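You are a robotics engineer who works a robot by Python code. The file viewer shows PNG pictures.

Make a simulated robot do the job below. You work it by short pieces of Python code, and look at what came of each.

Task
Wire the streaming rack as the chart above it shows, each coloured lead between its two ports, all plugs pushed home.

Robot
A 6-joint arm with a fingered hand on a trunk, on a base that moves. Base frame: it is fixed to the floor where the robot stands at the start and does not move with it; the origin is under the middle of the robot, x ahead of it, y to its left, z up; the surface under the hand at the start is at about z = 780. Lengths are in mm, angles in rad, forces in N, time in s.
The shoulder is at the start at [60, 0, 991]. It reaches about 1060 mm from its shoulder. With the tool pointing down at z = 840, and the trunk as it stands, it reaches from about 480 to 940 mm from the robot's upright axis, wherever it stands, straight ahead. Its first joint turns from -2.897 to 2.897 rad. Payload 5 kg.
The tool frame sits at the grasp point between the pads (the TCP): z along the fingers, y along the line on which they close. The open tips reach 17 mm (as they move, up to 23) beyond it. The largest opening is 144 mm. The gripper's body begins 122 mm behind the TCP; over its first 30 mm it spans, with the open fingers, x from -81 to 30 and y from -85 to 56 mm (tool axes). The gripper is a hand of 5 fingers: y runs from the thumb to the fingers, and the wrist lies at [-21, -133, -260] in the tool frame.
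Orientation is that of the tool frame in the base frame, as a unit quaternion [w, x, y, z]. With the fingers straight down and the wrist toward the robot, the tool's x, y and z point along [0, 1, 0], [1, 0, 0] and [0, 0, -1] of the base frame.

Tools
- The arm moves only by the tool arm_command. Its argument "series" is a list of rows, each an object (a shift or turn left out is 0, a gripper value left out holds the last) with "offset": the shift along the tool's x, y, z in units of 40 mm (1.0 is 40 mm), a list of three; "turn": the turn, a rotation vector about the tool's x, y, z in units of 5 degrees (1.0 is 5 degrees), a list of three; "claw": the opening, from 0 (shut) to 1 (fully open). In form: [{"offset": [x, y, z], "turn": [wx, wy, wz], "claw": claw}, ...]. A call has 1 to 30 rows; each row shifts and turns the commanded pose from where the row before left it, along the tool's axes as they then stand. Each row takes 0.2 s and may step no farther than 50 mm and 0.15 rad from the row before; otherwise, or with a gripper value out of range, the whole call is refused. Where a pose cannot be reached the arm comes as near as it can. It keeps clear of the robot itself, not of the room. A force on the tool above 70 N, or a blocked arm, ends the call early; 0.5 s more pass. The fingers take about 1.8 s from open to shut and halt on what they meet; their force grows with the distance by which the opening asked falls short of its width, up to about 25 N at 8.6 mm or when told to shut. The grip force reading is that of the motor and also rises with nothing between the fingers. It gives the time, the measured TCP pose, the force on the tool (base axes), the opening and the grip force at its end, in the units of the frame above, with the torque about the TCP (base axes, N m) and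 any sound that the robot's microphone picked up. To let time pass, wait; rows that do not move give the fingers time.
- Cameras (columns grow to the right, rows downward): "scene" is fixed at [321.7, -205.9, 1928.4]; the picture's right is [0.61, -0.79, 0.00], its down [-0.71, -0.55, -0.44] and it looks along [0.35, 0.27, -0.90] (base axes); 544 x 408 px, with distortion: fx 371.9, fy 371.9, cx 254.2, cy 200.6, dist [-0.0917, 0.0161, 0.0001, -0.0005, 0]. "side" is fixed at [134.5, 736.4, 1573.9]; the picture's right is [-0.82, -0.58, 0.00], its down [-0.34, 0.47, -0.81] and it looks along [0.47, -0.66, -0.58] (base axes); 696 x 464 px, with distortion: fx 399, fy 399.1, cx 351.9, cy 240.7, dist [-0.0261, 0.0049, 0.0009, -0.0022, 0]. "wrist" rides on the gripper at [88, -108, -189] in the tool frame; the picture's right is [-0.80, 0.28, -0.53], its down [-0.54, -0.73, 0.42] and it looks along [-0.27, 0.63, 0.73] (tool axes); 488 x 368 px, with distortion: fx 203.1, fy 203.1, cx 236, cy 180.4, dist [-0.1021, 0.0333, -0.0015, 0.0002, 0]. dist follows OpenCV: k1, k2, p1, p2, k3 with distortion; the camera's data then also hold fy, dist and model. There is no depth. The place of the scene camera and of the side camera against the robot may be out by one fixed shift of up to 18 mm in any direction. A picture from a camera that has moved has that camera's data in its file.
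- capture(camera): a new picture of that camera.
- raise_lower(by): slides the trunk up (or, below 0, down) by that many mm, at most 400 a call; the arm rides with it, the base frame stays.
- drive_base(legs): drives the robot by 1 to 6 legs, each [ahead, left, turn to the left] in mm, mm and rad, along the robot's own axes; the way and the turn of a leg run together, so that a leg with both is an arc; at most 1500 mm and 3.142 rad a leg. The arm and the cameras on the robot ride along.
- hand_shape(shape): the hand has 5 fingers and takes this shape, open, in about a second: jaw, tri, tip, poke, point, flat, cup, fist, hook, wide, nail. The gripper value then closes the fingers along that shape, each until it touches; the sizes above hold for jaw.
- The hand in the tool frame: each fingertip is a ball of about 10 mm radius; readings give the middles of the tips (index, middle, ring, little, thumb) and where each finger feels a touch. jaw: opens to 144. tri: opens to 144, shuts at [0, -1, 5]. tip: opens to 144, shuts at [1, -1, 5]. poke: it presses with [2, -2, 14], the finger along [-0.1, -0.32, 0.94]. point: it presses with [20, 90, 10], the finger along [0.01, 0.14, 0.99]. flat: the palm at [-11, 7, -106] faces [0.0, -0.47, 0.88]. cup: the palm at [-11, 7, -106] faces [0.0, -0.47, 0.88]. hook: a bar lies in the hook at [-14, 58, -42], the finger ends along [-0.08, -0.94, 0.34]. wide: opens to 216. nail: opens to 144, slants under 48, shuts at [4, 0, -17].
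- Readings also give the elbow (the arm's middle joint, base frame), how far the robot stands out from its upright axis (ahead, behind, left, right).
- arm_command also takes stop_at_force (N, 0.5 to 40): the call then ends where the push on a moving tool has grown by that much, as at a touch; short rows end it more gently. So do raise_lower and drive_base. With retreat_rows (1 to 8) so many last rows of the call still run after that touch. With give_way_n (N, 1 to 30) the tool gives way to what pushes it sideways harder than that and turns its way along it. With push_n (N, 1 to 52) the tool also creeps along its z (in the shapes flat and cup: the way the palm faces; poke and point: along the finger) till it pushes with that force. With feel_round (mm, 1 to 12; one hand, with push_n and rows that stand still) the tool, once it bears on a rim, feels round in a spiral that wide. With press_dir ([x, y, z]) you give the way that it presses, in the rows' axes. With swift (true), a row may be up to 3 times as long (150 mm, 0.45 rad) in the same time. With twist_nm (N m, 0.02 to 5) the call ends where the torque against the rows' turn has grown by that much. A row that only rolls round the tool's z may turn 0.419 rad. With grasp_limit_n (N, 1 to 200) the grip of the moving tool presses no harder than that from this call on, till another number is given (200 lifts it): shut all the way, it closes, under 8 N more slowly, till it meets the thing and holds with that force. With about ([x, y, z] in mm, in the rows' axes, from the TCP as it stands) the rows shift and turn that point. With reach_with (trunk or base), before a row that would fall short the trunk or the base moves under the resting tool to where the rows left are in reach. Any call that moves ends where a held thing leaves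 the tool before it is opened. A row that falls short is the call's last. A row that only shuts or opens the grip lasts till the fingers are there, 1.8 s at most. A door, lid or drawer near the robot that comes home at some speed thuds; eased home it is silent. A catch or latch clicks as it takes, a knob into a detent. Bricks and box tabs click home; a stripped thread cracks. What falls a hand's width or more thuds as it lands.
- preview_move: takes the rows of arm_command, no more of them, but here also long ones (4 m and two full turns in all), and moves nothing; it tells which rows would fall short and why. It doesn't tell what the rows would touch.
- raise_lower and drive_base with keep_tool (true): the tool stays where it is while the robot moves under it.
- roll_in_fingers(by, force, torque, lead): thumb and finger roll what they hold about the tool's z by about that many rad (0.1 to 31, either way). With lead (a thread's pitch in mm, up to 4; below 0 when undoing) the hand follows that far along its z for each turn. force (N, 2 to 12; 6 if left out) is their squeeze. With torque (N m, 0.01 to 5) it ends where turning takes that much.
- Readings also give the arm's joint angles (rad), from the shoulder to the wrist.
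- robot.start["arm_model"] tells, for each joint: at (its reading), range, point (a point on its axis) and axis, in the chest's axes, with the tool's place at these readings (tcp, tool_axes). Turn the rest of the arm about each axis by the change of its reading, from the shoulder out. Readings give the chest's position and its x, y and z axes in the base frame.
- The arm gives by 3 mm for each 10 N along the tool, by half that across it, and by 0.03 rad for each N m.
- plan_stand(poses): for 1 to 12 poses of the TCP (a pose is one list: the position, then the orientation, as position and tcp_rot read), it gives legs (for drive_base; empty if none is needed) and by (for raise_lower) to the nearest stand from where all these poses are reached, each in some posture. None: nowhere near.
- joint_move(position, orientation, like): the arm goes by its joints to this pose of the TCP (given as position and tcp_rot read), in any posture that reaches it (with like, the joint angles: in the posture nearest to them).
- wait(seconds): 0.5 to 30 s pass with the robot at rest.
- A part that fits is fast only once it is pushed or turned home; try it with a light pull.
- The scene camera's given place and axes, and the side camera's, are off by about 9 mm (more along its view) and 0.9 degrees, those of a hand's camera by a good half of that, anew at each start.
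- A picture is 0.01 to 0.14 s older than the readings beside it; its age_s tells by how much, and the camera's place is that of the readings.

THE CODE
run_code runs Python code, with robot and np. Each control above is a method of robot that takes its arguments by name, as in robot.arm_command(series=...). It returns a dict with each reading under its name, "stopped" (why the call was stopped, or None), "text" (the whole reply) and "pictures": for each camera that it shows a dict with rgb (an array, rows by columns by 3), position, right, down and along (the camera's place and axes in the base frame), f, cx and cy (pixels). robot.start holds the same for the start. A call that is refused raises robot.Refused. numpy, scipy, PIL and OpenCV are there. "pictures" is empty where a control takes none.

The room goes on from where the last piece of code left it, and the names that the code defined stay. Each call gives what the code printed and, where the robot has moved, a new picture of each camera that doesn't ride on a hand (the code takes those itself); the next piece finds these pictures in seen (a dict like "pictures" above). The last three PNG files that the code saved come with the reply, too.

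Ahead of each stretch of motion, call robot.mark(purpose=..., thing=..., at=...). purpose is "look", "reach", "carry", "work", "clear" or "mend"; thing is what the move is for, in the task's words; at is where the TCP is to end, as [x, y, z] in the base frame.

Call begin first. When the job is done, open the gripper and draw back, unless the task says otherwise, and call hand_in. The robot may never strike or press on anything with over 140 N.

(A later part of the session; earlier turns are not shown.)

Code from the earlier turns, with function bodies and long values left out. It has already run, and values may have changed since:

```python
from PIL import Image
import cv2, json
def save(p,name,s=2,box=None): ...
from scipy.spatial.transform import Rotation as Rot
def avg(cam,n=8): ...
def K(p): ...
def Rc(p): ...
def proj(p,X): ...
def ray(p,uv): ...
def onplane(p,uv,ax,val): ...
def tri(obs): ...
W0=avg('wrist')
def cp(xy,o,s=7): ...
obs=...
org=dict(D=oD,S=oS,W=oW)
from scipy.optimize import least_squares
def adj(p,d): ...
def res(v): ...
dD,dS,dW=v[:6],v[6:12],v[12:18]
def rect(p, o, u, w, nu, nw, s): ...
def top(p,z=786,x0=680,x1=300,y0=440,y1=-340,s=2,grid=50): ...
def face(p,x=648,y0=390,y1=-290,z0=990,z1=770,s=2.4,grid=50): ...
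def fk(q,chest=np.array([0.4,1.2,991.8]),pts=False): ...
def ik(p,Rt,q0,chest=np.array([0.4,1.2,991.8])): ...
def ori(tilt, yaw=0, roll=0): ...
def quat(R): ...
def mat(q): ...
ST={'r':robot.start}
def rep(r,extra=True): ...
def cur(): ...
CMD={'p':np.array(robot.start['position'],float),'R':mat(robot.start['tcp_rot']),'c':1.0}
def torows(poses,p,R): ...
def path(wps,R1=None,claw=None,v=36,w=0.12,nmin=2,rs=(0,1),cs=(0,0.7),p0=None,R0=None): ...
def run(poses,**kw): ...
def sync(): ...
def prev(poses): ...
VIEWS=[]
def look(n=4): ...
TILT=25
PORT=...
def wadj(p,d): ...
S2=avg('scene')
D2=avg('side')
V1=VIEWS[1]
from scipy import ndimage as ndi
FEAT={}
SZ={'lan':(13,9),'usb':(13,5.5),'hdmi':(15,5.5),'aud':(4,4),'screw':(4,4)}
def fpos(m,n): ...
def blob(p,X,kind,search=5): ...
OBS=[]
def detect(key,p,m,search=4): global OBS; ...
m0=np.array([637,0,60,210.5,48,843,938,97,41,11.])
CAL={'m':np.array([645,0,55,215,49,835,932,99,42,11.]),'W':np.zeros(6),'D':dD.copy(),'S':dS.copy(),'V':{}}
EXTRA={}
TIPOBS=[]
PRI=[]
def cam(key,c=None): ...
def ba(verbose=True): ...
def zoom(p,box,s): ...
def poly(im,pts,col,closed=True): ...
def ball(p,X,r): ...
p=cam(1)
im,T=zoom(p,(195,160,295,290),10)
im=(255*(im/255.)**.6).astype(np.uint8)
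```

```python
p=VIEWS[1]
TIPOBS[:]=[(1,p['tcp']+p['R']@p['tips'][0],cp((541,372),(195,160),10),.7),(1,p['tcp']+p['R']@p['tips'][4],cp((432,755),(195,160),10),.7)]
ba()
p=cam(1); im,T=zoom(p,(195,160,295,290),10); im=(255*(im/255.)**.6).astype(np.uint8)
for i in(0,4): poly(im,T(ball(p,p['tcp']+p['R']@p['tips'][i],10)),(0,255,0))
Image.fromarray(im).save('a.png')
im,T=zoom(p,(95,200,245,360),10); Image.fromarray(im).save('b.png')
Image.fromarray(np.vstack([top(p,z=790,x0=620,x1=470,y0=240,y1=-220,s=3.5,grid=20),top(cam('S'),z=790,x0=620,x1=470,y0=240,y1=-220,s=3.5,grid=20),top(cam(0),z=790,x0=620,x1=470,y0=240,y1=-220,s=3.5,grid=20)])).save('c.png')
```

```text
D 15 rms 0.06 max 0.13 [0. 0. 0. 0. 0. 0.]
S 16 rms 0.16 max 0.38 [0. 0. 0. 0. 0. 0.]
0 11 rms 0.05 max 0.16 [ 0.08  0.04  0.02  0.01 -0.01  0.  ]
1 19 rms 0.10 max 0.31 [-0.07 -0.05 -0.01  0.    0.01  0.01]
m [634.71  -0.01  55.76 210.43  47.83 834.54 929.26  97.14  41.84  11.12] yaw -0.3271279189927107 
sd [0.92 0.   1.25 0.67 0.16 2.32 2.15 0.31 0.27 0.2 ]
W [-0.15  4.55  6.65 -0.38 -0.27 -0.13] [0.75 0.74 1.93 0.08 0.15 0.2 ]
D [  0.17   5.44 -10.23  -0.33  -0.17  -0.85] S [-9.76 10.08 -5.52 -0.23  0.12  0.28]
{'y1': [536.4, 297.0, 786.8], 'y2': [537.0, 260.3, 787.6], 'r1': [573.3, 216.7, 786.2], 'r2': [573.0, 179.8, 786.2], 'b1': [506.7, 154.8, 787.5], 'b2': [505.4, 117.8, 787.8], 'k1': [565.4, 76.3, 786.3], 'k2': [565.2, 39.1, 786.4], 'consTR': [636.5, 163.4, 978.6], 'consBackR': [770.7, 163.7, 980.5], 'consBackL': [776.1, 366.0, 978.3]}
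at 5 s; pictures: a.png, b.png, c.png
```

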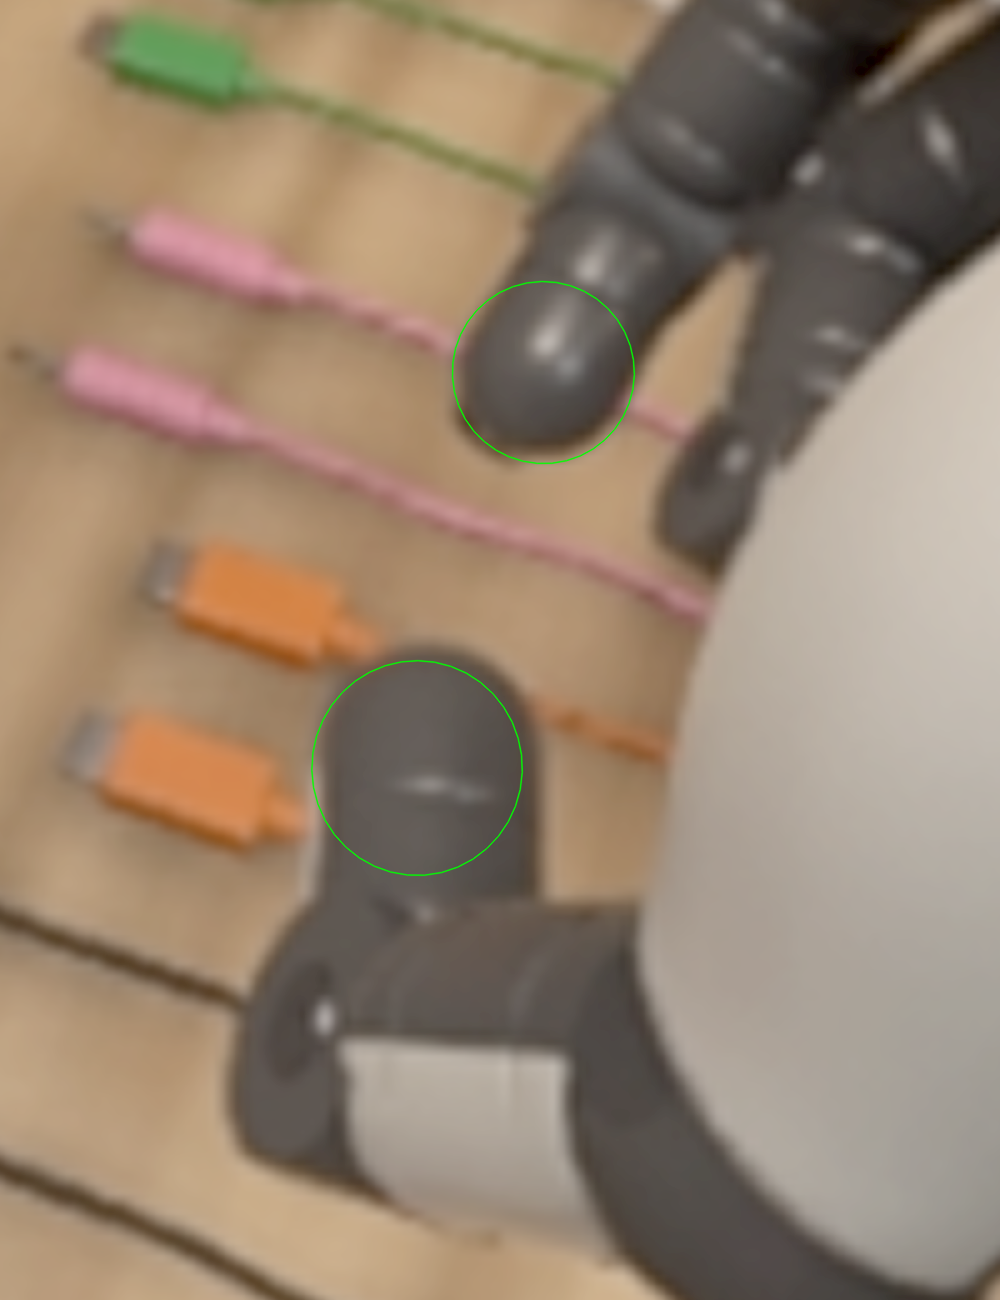

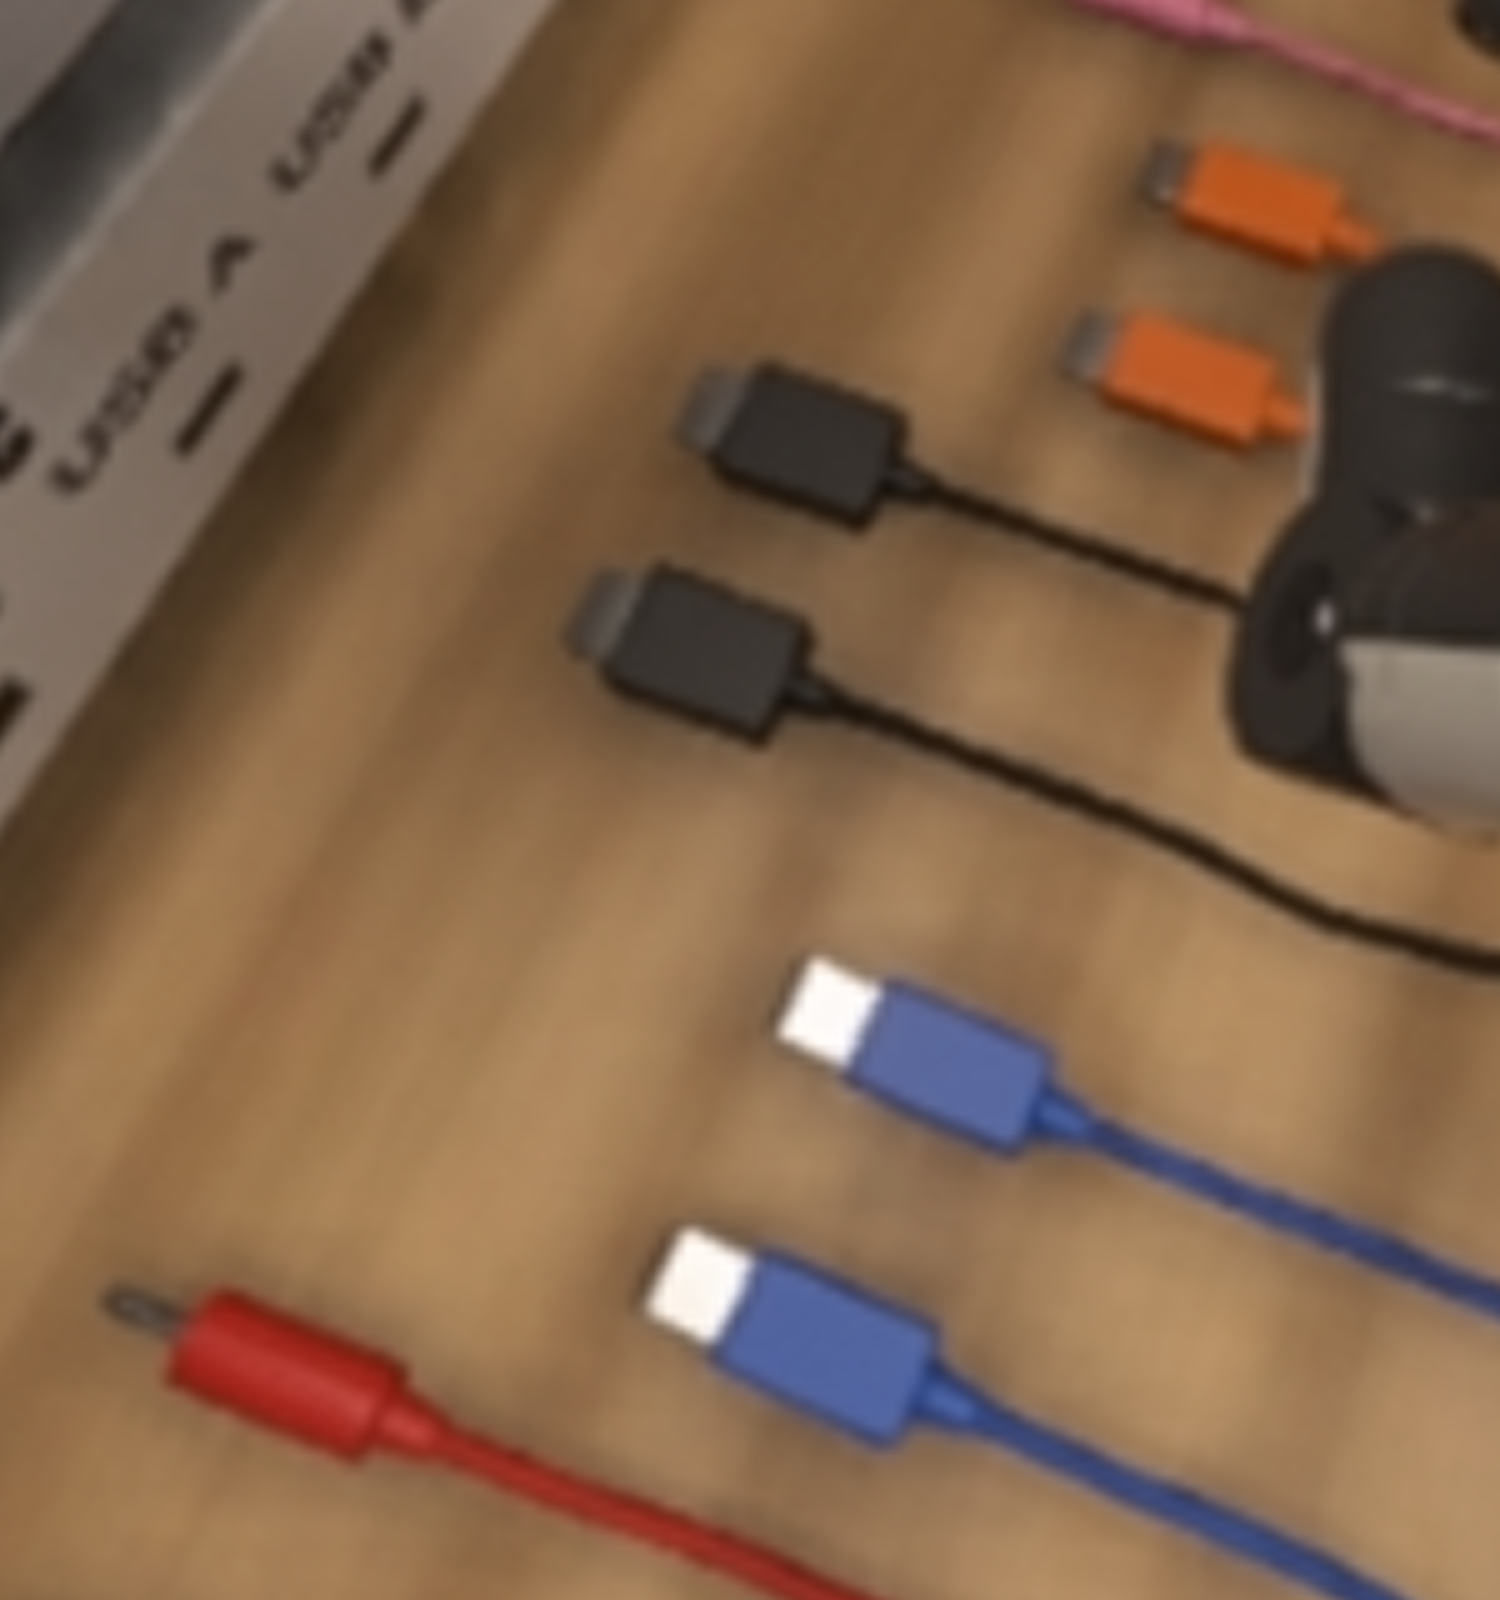

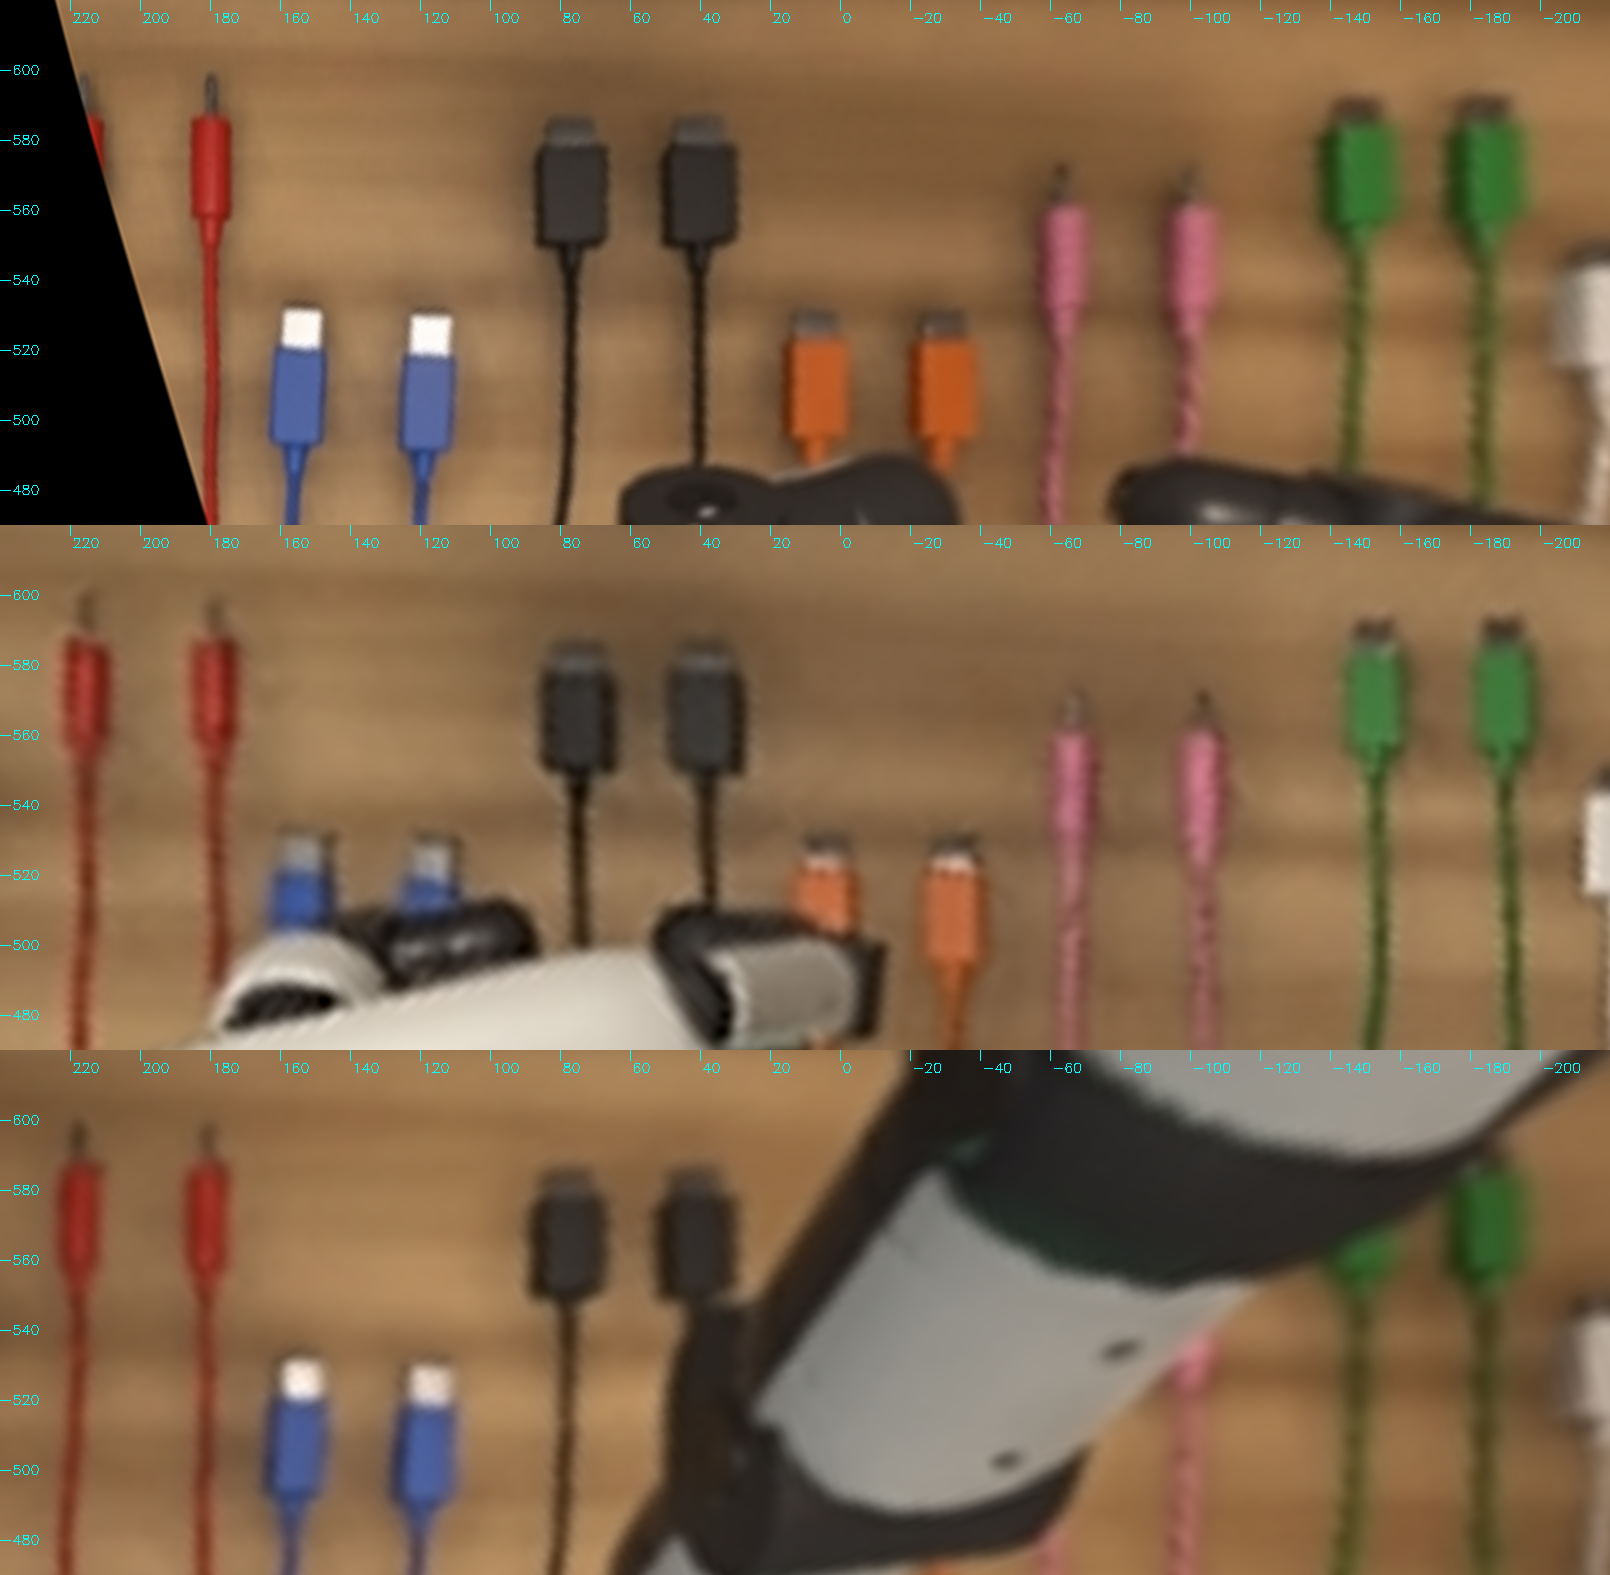

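```python
PIN=np.array([3.5,-0.5,-17.])
def tcp_for(P,R): return np.array(P,float)-R@PIN
DIM={'usb':dict(L=28,w=16,h=8.5,nl=8,nw=12,nh=4.5),'hdmi':dict(L=28,w=20,h=10,nl=8,nw=14,nh=4.5),'lan':dict(L=28,w=14.5,h=11.5,nl=11,nw=11.7,nh=8),'aud':dict(L=28,w=11,h=11,nl=12,nw=3.5,nh=3.5)}
def parts(kind,d=None):
    d=d or DIM[kind]; L=d['L']/2
    def bx(x0,x1,w,h): return np.array([[x,y*w/2,z*h/2] for x in(x0,x1) for y in(-1,1) for z in(-1,1)])
    def cy(x0,x1,r0,r1): t=np.linspace(0,6.2832,24,endpoint=False); return np.array([[x,r*np.cos(a),r*np.sin(a)] for x,r in((x0,r0),(x1,r1)) for a in t])
    if kind=='aud': return [cy(-L,L,d['w']/2,d['w']/2),cy(L,L+d['nl']-1,1.75,1.75),cy(-L-9,-L,2.3,3.3)]
    return [bx(-L,L,d['w'],d['h']),bx(L,L+d['nl'],d['nw'],d['nh']),cy(-L-9,-L,2.3,3.3)]
def prot(yaw,pitch=0,roll=0): return Rot.from_euler('ZYX',[yaw,-pitch,roll],degrees=True).as_matrix()  # pitch>0: nose up
def pw(pose,V): return np.array(pose[:3])+V@prot(*pose[3:6]).T
def drawplug(im,T,p,kind,pose,col=(0,255,0)):
    for i,V in enumerate(parts(kind)):
        uv=proj(p,pw(pose,V)); h=cv2.convexHull(uv.astype(np.float32),returnPoints=False).ravel(); poly(im,T(uv[h]),col)
        if i<2 and kind!='aud': poly(im,T(uv[[1,3,7,5]]),(255,255,0))
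def fingmask(p,uv):
    if 'tips' not in p: return np.zeros(len(uv),bool)
    out=np.zeros(len(uv),bool)
    for i,dirn,rad in((4,np.array([0.1,-.8,-.6]),11.5),(0,np.array([.05,.6,-.8]),9.5)):
        for t in(np.arange(0,30,4) if i==4 else [0]):
            X=p['tcp']+p['R']@(p['tips'][i]+dirn*t)
            if i==0: continue
            c=proj(p,X)[0]; rr=np.linalg.norm(ball(p,X,rad)-c,axis=1).mean()
            out|=np.linalg.norm(uv-c,axis=1)<rr+1.5
    return out
def edges(p,kind,pose,sr=2.,usenose=True,d=None):
    P=parts(kind,d); uvs=[proj(p,pw(pose,V)).astype(np.float32) for V in P]; H=[cv2.convexHull(u,returnPoints=False).ravel() for u in uvs]
    img=np.sqrt(p['f32'] if 'f32' in p else p['rgb'].astype(np.float32)); out=[]
    for k in((0,1) if usenose else (0,)):
        h=H[k]; cen=uvs[k].mean(0)
        for a,b in zip(h,np.roll(h,-1)):
            A,B=uvs[k][a],uvs[k][b]; l=np.linalg.norm(B-A)
            if l<.4: continue
            n=np.array([B[1]-A[1],A[0]-B[0]])/l; n*=np.sign(n@(A-cen))
            ts=np.linspace(1/l,1-1/l,int(l-1)) if l>3.2 else [0.5]
            for t in ts:
                u=A+(B-A)*t
                if k==1 and cv2.pointPolygonTest(uvs[0][H[0]],(float(u[0]),float(u[1])),True)>-1.5: continue
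                if k==0 and cv2.pointPolygonTest(uvs[2][H[2]],(float(u[0]),float(u[1])),True)>-1.2: continue
                if fingmask(p,u[None])[0]: continue
                ss=np.arange(-sr-.6,sr+.61,.1); pts=(u+ss[:,None]*n).astype(np.float32)
                pr=cv2.remap(img,pts[None,:,0],pts[None,:,1],cv2.INTER_CUBIC)[0]
                df=pr[10:]-pr[:-10]; lum=df.mean(1,keepdims=True); g=np.sqrt((lum**2).sum(1)*1+((df-lum)**2).sum(1)*3); g=ndi.gaussian_filter1d(g,2); s2=ss[5:-5]
                j=np.argmax(g*np.exp(-.5*(s2/(1.5*sr))**2))
                while 0<j<len(g)-1 and max(g[j-1],g[j+1])>g[j]: j+=1 if g[j+1]>g[j] else -1
                if j==0 or j==len(g)-1 or g[j]<.5: continue
                out.append((k,a,b,t,n,u+s2[j]*n,min(g[j],1.5)/1.5))
    return out
def fitplug(ps,kind,pose,sig=(9,9,.01,20,.01,.01),usenose=True,prior=None,fitdim=(),srs=(3,2,1.5,1)):
    pose=np.array(pose,float); p0=pose.copy(); d=dict(DIM[kind]); d0=np.array([d[k] for k in fitdim],float); v=np.r_[pose,d0]
    for sr in srs:
        E=[(p,edges(p,kind,v[:6],sr,usenose,d)) for p in ps]
        def f(v):
            dd=dict(d); dd.update(zip(fitdim,v[6:])); P=parts(kind,dd); r=[]
            for p,e in E:
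                if not e: continue
                uv=[proj(p,pw(v[:6],V)) for V in P[:2]]
                r+=[w*(n@(uv[k][a]*(1-t)+uv[k][b]*t-m))/.35 for k,a,b,t,n,m,w in e]
            r+=list((v[:6]-p0)/sig)+list((v[6:]-d0)/2)
            if prior: r+=list(prior(v[:6]))
            return np.array(r)
        so=least_squares(f,v,loss='soft_l1',diff_step=None); v=so.x; d.update(zip(fitdim,v[6:]))
    sd=np.sqrt(np.diag(np.linalg.inv(so.jac.T@so.jac)))
    print(kind,'pose',v[:6],'sd',sd[:6],'n',[len(e) for p,e in E],'rms %.2f'%(np.sqrt((so.fun**2).mean())*.35),dict(zip(fitdim,v[6:].round(1))))
    return v[:6]
def showplug(p,kind,pose,half=32,s=12,gam=.75,extra=None):
    c=proj(p,pose[:3])[0]; box=(int(c[0]-half),int(c[1]-half),int(c[0]+half),int(c[1]+half)); box=(box[0],box[1],box[0]+2*half,box[1]+2*half)
    im,T=zoom(p,box,s); im=(255*(im/255.)**gam).astype(np.uint8); raw=im.copy(); drawplug(im,T,p,kind,pose)
    if extra: extra(im,T)
    return np.hstack([raw,im])
R=ori(TILT)
run(path([tcp_for((497,12,850),R),tcp_for((507,6.5,812),R)],R,claw=23/140))
look(); k=len(VIEWS)-1; p=cam(k); detect(k,p,CAL['m'],3)
save(p,'w.png',3)
o1=fitplug([p],'usb',[509,5.5,784.3,0,0,0]); o2=fitplug([p],'usb',[509,-31,784.3,0,0,0])
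Image.fromarray(showplug(p,'usb',o1,half=50,s=8)).save('a.png')
```

```text
t 6.7 p [510.0, 4.3, 795.9] F [-0.4, 0.6, 0.3] T [0.01, 0.0, -0.01] open 23.4 grip 0.0 stop None
  > joints allow a turn about the tool's z of: [2.269, -0.349]
   meas-cmd [-1.01 -1.7   0.79] deg [ 0.25  0.04 -0.06] tips [4.0, 23.3, -16.5] [2.4, -23.3, -17.3]
view 2
2 kAUD:-0.1,-1.8 kOUT:-0.3,-1.8 s11-1-1:-0.0,-2.0 sA:-0.4,-1.8 sB:-0.9,-1.8 sAUD:-1.1,-1.8 s211-1:0.1,-2.0 mLAN:0.4,-2.0 mUA:0.1,-2.0 mUB:-0.1,-2.0 mVID:-0.2,-2.0 s10-1-1:-0.2,-2.0 s10-11:-0.1,-2.0 xUSB:-0.5,-1.9 xA:-0.4,-1.9 xB:-1.3,-2.1 xC:-0.7,-1.7 s2011:0.1,-2.0
usb pose [508.91   5.84 784.3   -0.41  -0.     0.  ] sd [0.11 0.12 0.01 0.78 0.01 0.01] n [55] rms 0.37 {}
usb pose [508.81 -31.63 784.3    2.44  -0.     0.  ] sd [0.14 0.18 0.01 0.93 0.01 0.01] n [51] rms 0.31 {}
at 7 s; pictures: scene, side, w.png, a.png
```

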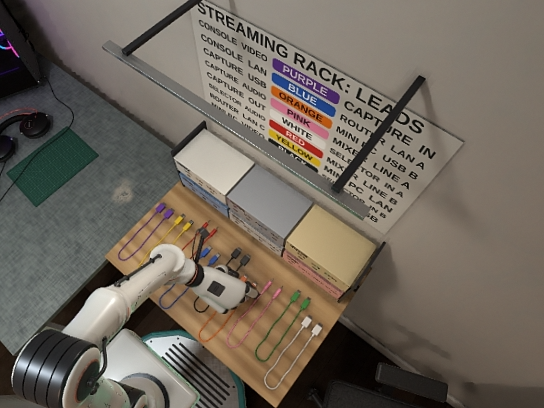

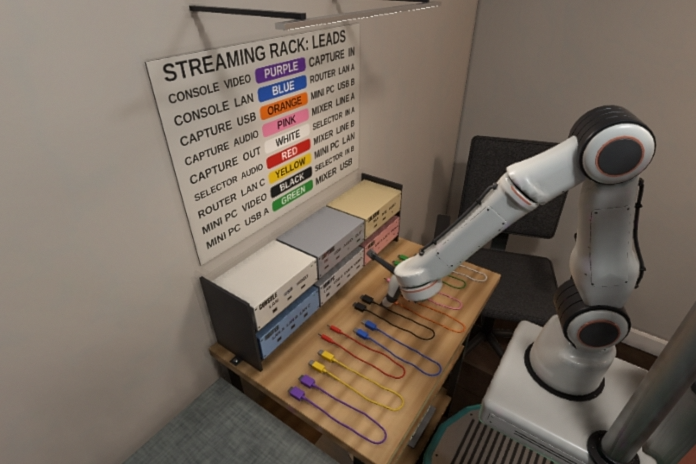

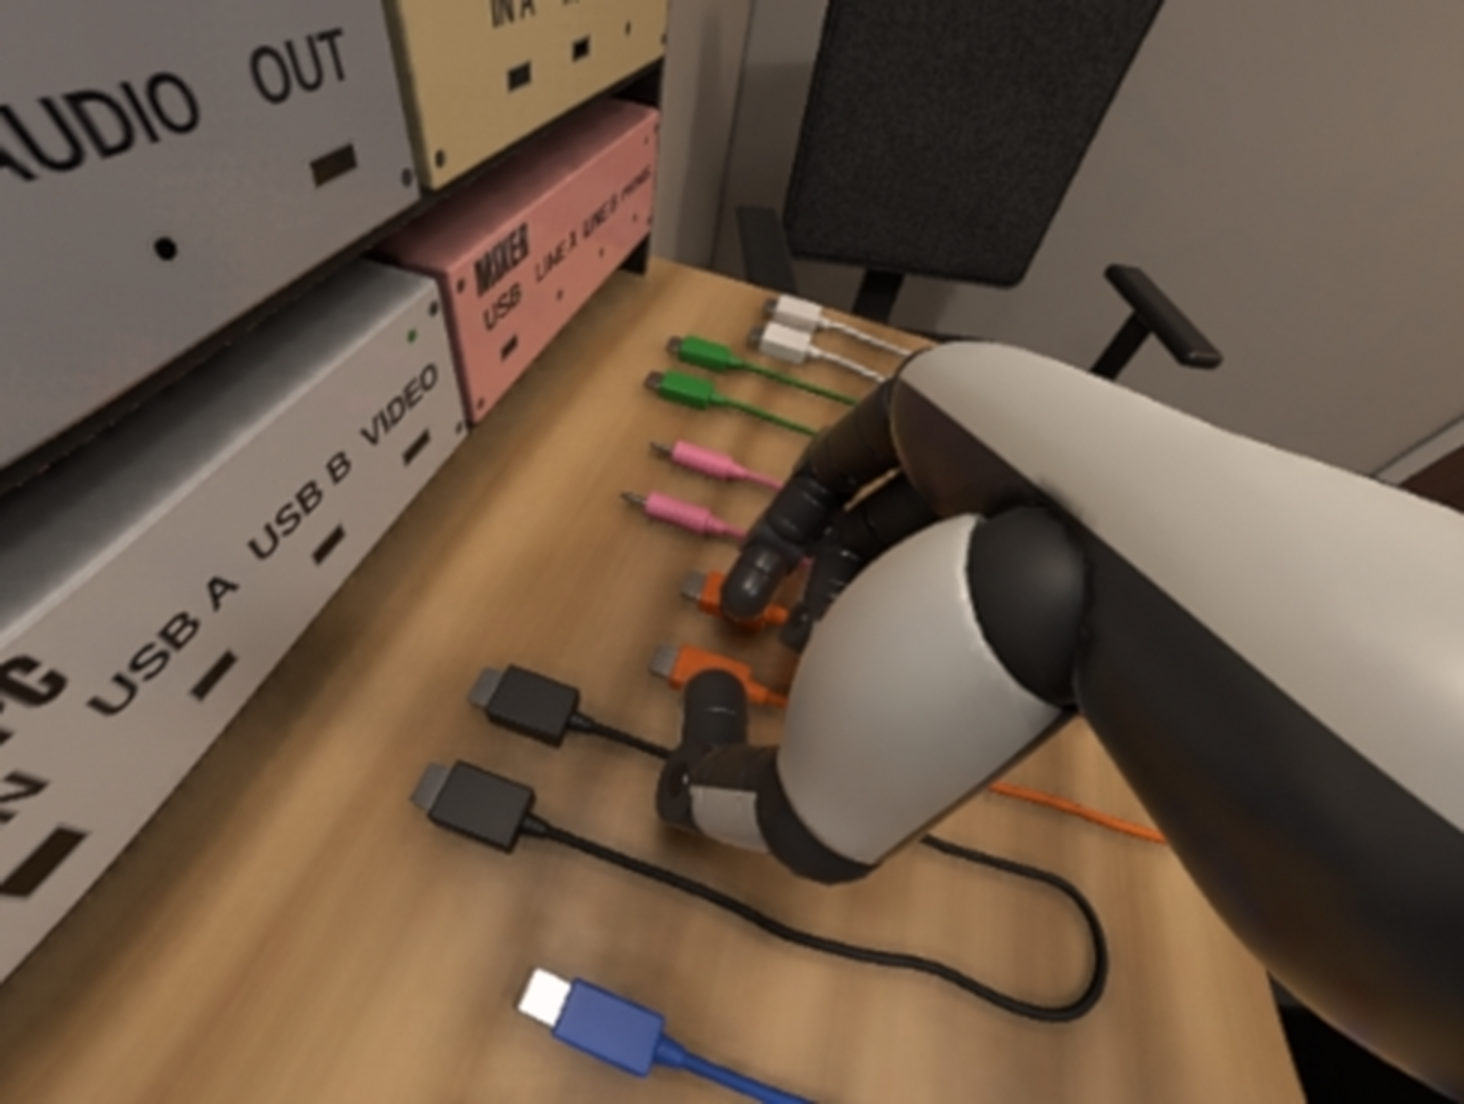

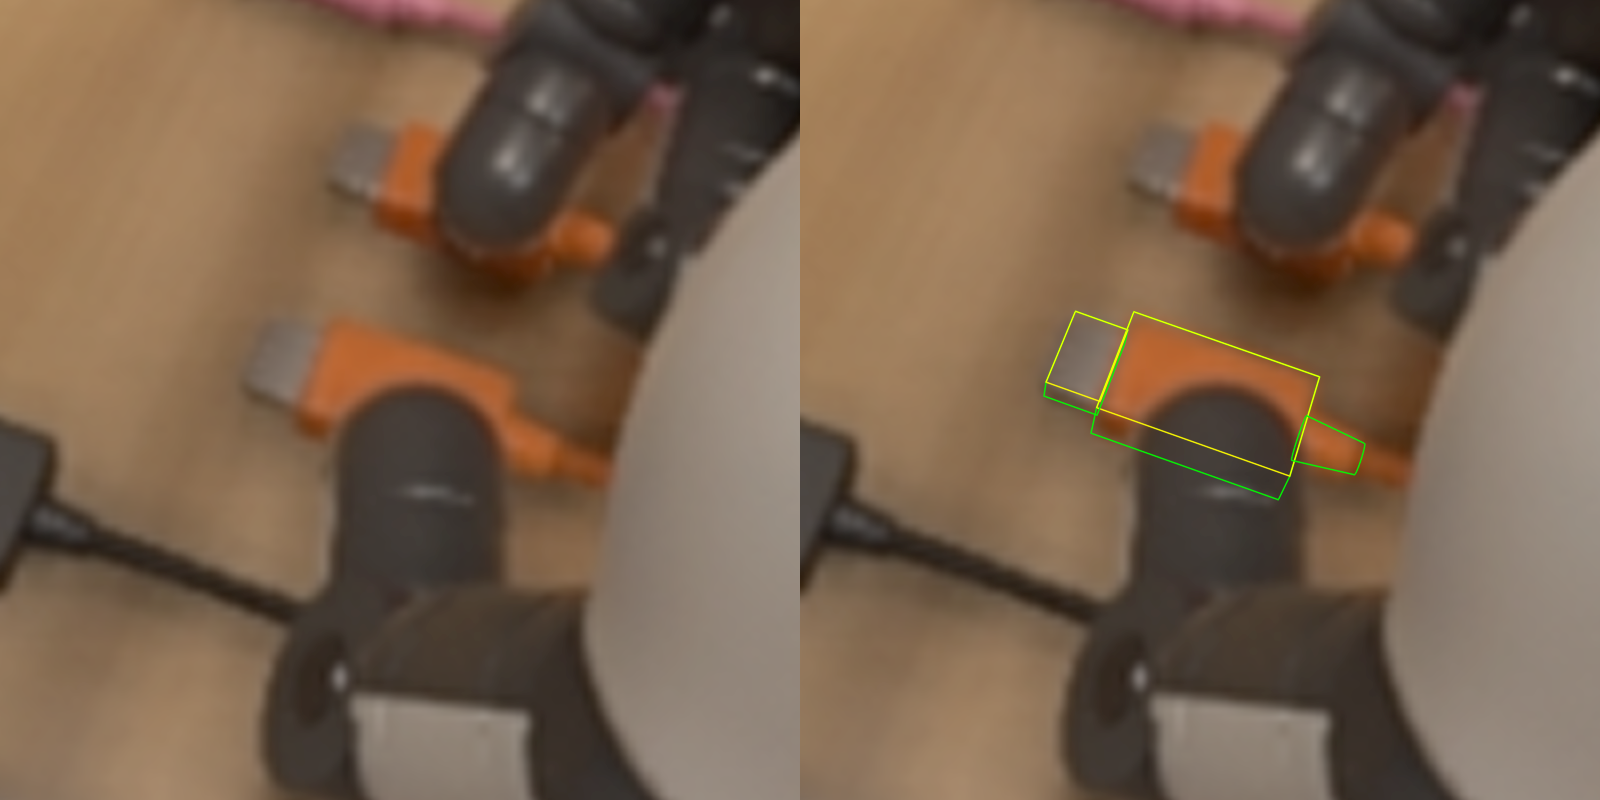

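```python
ba()
for k in(0,1,2): detect(k,cam(k),CAL['m'],2)
ba()
c1,c2=cam(1),cam(2)
fs=(9,9,9,20,.01,.01)
for kind,P in(('hdmi',(565,76,785)),('hdmi',(565,39,785)),('lan',(505,118,786)),('aud',(547,-64,785.5)),('aud',(547,-101,785.5)),('usb',(509,6,784.3)),('usb',(572,-150,784.3))):
    q=fitplug([c1,c2],kind,[*P,0,0,0],sig=fs,fitdim=('L','w','h','nl') if kind!='aud' else ('L','w','nl'))
```

```text
D 15 rms 0.06 max 0.13 [0. 0. 0. 0. 0. 0.]
S 16 rms 0.16 max 0.38 [0. 0. 0. 0. 0. 0.]
0 11 rms 0.06 max 0.17 [ 0.05  0.1   0.07  0.02 -0.01  0.  ]
1 19 rms 0.10 max 0.31 [-0.3   0.07 -0.71  0.    0.02  0.01]
2 18 rms 0.10 max 0.26 [ 0.2  -0.21  0.32 -0.   -0.01 -0.01]
m [635.51  -0.01  55.3  211.27  48.06 832.94 927.94  97.52  41.8   11.31] yaw -0.4066984654823358 
sd [0.79 0.   1.11 0.48 0.12 2.23 2.14 0.23 0.16 0.11]
W [-0.61  4.17  6.6  -0.4  -0.23 -0.07] [0.73 0.78 2.04 0.06 0.14 0.18]
D [ 0.03  8.63 -9.63 -0.36 -0.19 -0.94] S [-10.78   8.74  -3.12  -0.21   0.1    0.2 ]
{'y1': [537.2, 297.6, 784.9], 'y2': [537.8, 260.8, 785.8], 'r1': [574.1, 216.9, 784.4], 'r2': [573.7, 179.9, 784.4], 'b1': [507.1, 154.9, 785.7], 'b2': [505.8, 117.7, 786.0], 'k1': [566.0, 76.0, 784.5], 'k2': [565.7, 38.7, 784.6], 'consTR': [637.4, 163.4, 977.4], 'consBackR': [772.2, 163.5, 979.3], 'consBackL': [777.8, 366.5, 977.2]}
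0 cLAN:-0.1,-0.0 cUSB:-0.2,-0.5 cVID:0.1,-0.0 kIN:-0.1,-0.0 kUSB:-0.0,-0.3 rA:-0.1,0.3 rB:0.0,-0.1 rC:0.0,-0.1 mLAN:0.2,0.3 mUA:0.6,-0.0 mUB:-0.0,0.2
1 s01-1-1:0.0,0.1 kIN:-0.0,-0.1 kUSB:-0.0,-0.1 kAUD:0.0,-0.1 kOUT:-0.0,-0.0 s111-1:-0.0,0.1 sA:-0.7,0.2 sB:0.0,-0.1 sAUD:0.1,0.3 s2111:0.5,0.3 s00-1-1:0.1,0.0 s00-11:-0.1,0.2 mLAN:-0.1,-0.2 mUA:-0.2,-0.3 mUB:0.1,-0.3 mVID:0.2,-0.2 s1011:-0.0,0.1 xUSB:0.3,-0.3 xA:-0.1,0.3
2 kAUD:-0.1,-0.0 kOUT:-0.1,0.0 sA:0.0,0.0 sB:-0.3,0.0 sAUD:-0.3,-0.0 s211-1:0.4,-0.0 mLAN:0.0,-0.0 mUA:-0.1,-0.1 mUB:-0.1,-0.0 mVID:0.0,-0.0 xUSB:-0.2,0.0 xA:0.1,0.1 xB:-0.6,-0.2 xC:0.2,0.2 s2011:0.4,0.1
D 15 rms 0.06 max 0.13 [0. 0. 0. 0. 0. 0.]
S 16 rms 0.16 max 0.38 [0. 0. 0. 0. 0. 0.]
0 11 rms 0.06 max 0.18 [ 0.05  0.1   0.06  0.02 -0.01  0.  ]
1 19 rms 0.10 max 0.31 [-0.32  0.07 -0.69  0.01  0.02  0.01]
2 15 rms 0.10 max 0.28 [ 0.21 -0.21  0.32 -0.01 -0.01 -0.01]
m [635.47  -0.01  55.36 211.25  48.05 833.08 928.06  97.54  41.83  11.29] yaw -0.40197827779766326 
sd [0.79 0.   1.11 0.48 0.12 2.24 2.15 0.23 0.19 0.16]
W [-0.64  4.17  6.5  -0.39 -0.22 -0.07] [0.73 0.78 2.04 0.06 0.14 0.18]
D [ 0.    8.6  -9.64 -0.36 -0.19 -0.94] S [-10.81   8.78  -3.13  -0.21   0.1    0.21]
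{'y1': [537.2, 297.6, 785.1], 'y2': [537.7, 260.8, 786.0], 'r1': [574.0, 217.0, 784.6], 'r2': [573.7, 179.9, 784.5], 'b1': [507.1, 155.0, 785.8], 'b2': [505.8, 117.8, 786.2], 'k1': [566.0, 76.1, 784.6], 'k2': [565.7, 38.7, 784.7], 'consTR': [637.4, 163.5, 977.5], 'consBackR': [772.1, 163.5, 979.5], 'consBackL': [777.7, 366.6, 977.3]}
hdmi pose [565.52  75.63 782.56   0.18  -0.    -0.  ] sd [0.63 0.4  2.4  0.25 0.01 0.01] n [61, 111] rms 0.14 {'L': np.float64(27.2), 'w': np.float64(19.3), 'h': np.float64(11.7), 'nl': np.float64(8.9)}
hdmi pose [565.99  38.04 781.6    0.09  -0.     0.  ] sd [0.53 0.67 2.03 0.32 0.01 0.01] n [56, 91] rms 0.13 {'L': np.float64(27.2), 'w': np.float64(18.9), 'h': np.float64(12.0), 'nl': np.float64(9.0)}
lan pose [505.15 117.98 782.62  -3.22  -0.     0.  ] sd [0.07 0.05 1.22 0.19 0.01 0.01] n [66, 129] rms 0.29 {'L': np.float64(27.5), 'w': np.float64(14.7), 'h': np.float64(17.8), 'nl': np.float64(11.4)}
aud pose [547.28 -68.43 783.44  -0.26  -0.     0.  ] sd [1.03 0.71 0.91 0.58 0.01 0.01] n [35, 56] rms 0.16 {'L': np.float64(28.0), 'w': np.float64(9.8), 'nl': np.float64(12.0)}
aud pose [ 547.28 -106.18  783.04   -1.2     0.      0.  ] sd [1.03 0.79 0.84 0.76 0.01 0.01] n [37, 48] rms 0.23 {'L': np.float64(28.0), 'w': np.float64(10.0), 'nl': np.float64(12.0)}
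usb pose [509.42   4.39 782.98   0.53  -0.     0.  ] sd [0.15 0.69 1.59 0.58 0.01 0.01] n [48, 55] rms 0.21 {'L': np.float64(28.5), 'w': np.float64(16.0), 'h': np.float64(7.6), 'nl': np.float64(8.6)}
usb pose [ 571.36 -153.57  782.68    1.6    -0.      0.  ] sd [0.37 0.84 0.74 0.92 0.01 0.01] n [30, 46] rms 0.16 {'L': np.float64(26.4), 'w': np.float64(13.6), 'h': np.float64(8.9), 'nl': np.float64(8.9)}
at 7 s; pictures: none, as the robot has not moved
```

```python
DIM['usb'].update(h=8,nl=9); DIM['hdmi'].update(nl=9); DIM['lan'].update(w=15,h=12,nl=11.5); DIM['aud'].update(w=10.5,h=10.5)
def line(p1,R=None,step=5,claw=None,p0=None):
    p0=CMD['p'] if p0 is None else p0; R=CMD['R'] if R is None else R; p1=np.array(p1,float)
    n=max(1,int(np.ceil(np.linalg.norm(p1-p0)/step))); rv=Rot.from_matrix(CMD['R'].T@R).as_rotvec()
    return [(p0+(p1-p0)*(i+1)/n,CMD['R']@Rot.from_rotvec(rv*(i+1)/n).as_matrix(),claw) for i in range(n)]
def pinch():
    p,R=cur(); t=np.array(ST['r']['fingertips']); return p+R@((t[0]+t[4])/2)
sync(); print(pinch())
a=line(tcp_for((508,6.2,800),R),R,step=5); b=line(tcp_for((508,6.2,783),R),R,step=3,p0=a[-1][0]); b=[(x[0],R,None) for x in b]
r=run(a+b,stop_at_force=3); print(pinch()); print(r['text'])
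look(); p=cam(len(VIEWS)-1)
o1=fitplug([p],'usb',[509.4,5,782.5,0,0,0])
Image.fromarray(showplug(p,'usb',o1,half=50,s=8)).save('a.png')
```

```text
[505.77   4.23 812.57]
t 8.2 p [511.8, 5.8, 782.0] F [0.0, -1.2, 1.0] T [0.0, -0.02, -0.01] open 23.4 grip 0.0 stop stopped in row 5: the force on the tool changed by as much as was asked; the commanded pose now lies on the row's line, as far along as the tool got
  > touch: [[-1.5, 29.5, -7.6], -, -, -, -]
  > joints allow a turn about the tool's z of: [2.269, -0.349]
  > stopped in row 5: the force on the tool changed by as much as was asked; the commanded pose now lies on the row's line, as far along as the tool got
   meas-cmd [-0.21  0.1  15.89] deg [-0.2  -0.07 -0.16] tips [3.4, 21.4, -16.0] [2.4, -23.3, -17.3]
[507.37   6.82 798.31]
time: 8.2
position: [511.8, 5.8, 782.0]
tcp_rot: [0.002, 0.976, -0.001, 0.217]
contact_force: [0.0, -1.2, 1.0]
torque: [0.0, -0.02, -0.01]
opening: 23.4
grasp_force: 0.0
shape: nail
fingertips: [[3.4, 21.4, -16.0], [-11.8, -6.0, -66.7], [-35.5, -9.7, -78.6], [-52.3, -11.7, -88.9], [2.4, -23.3, -17.3]]
touch: [[-1.5, 29.5, -7.6], -, -, -, -]
joint angles: [-0.408, 0.166, 0.0, 2.405, -1.393, 1.016, 2.745]
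elbow: [150.0, 39.8, 1334.8]
joints allow a turn about the tool's z of: [2.269, -0.349]
trunk travel left (down, up): [-400.0, 190.0]
robot x, y, heading: [1.4, 0.7, -0.003]
stands out: [525.0, 319.0, 319.0, 319.0]
chest position: [0.7, 1.2, 991.7]
chest axes: [[1.0, 0.0, -0.0006], [0.0, 1.0, -0.0007], [0.0006, 0.0007, 1.0]]
stopped in row 5: the force on the tool changed by as much as was asked; the commanded pose now lies on the row's line, as far along as the tool got
view 3
usb pose [511.53   4.03 782.5    0.05  -0.     0.  ] sd [0.1  0.11 0.01 0.63 0.01 0.01] n [58] rms 0.30 {}
at 8 s; pictures: scene, side, a.png
```

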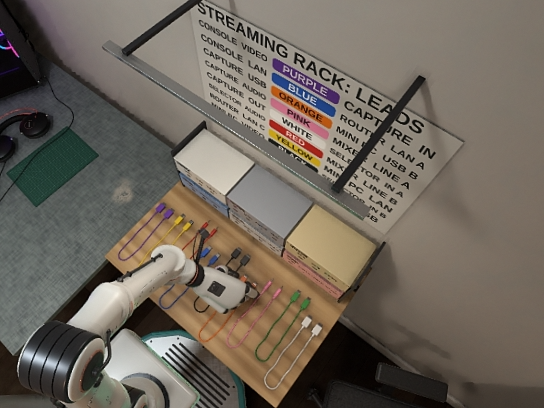

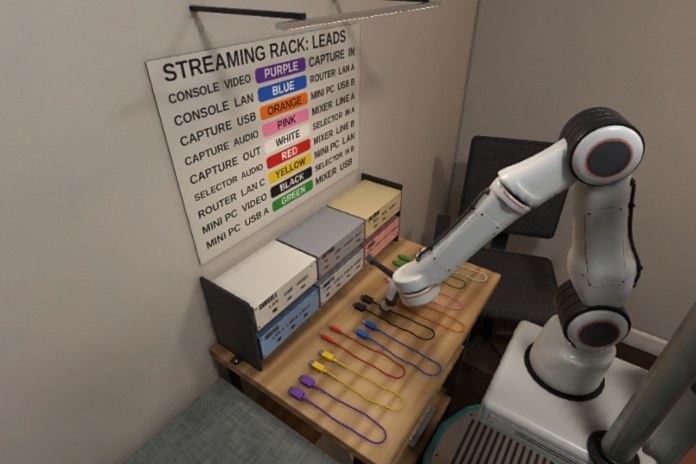

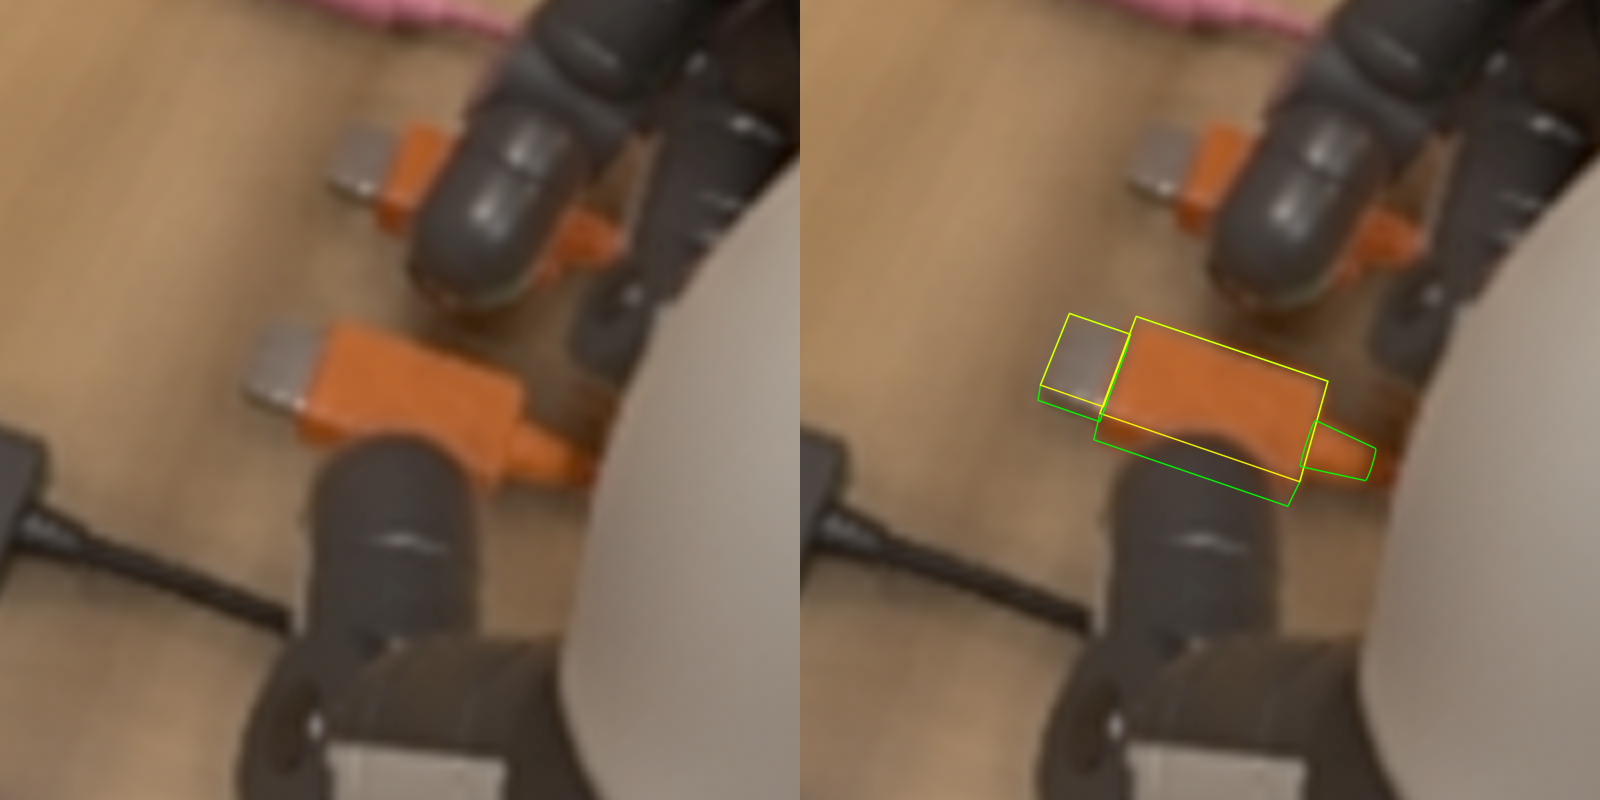

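```python
sync(); p0=CMD['p'].copy()
r=run([(p0+[0,0,.3],R,30/140),(p0+[0,0,0],R,37/140),(p0+[0,0,-.5],R,41/140),(p0+[0,0,-.5],R,41/140)]); print(pinch())
look(); k=len(VIEWS)-1; p=cam(k); detect(k,p,CAL['m'],3); detect(k-1,cam(k-1),CAL['m'],3)
o1=fitplug([p],'usb',[509.4,5,784,0,0,0])
Image.fromarray(showplug(p,'usb',o1,half=50,s=8)).save('a.png')
```

```text
t 9.9 p [511.8, 6.5, 781.2] F [0.5, 0.2, -0.1] T [0.02, 0.0, 0.03] open 43.5 grip 0.1 stop None
  > joints allow a turn about the tool's z of: [2.443, -0.349]
   meas-cmd [ 0.   0.7 -0.3] deg [-0.1  -0.07  0.45] tips [1.5, 32.9, -15.4] [1.9, -32.4, -18.3]
[506.2    6.23 797.18]
view 4
4 kAUD:1.1,1.5 kOUT:1.6,1.6 s11-1-1:2.1,1.6 sA:2.8,1.7 s211-1:2.6,1.7 mUA:0.4,2.5 mUB:1.0,2.6 mVID:1.6,2.7 xUSB:2.3,2.8 xA:3.0,3.0 xB:3.4,3.0 s201-1:2.7,2.9 s2011:2.6,2.2
3 kAUD:1.4,1.0 kOUT:2.1,1.1 sA:3.9,1.3 s211-1:3.4,1.2 mUA:0.6,2.5 mUB:1.4,2.6 mVID:2.3,2.8 xUSB:3.6,3.0 s201-1:3.7,3.3 s2011:3.6,2.1
usb pose [510.96   4.37 784.    -0.11  -0.     0.  ] sd [0.1  0.08 0.01 0.52 0.01 0.01] n [78] rms 0.29 {}
at 10 s; pictures: scene, side, a.png
```

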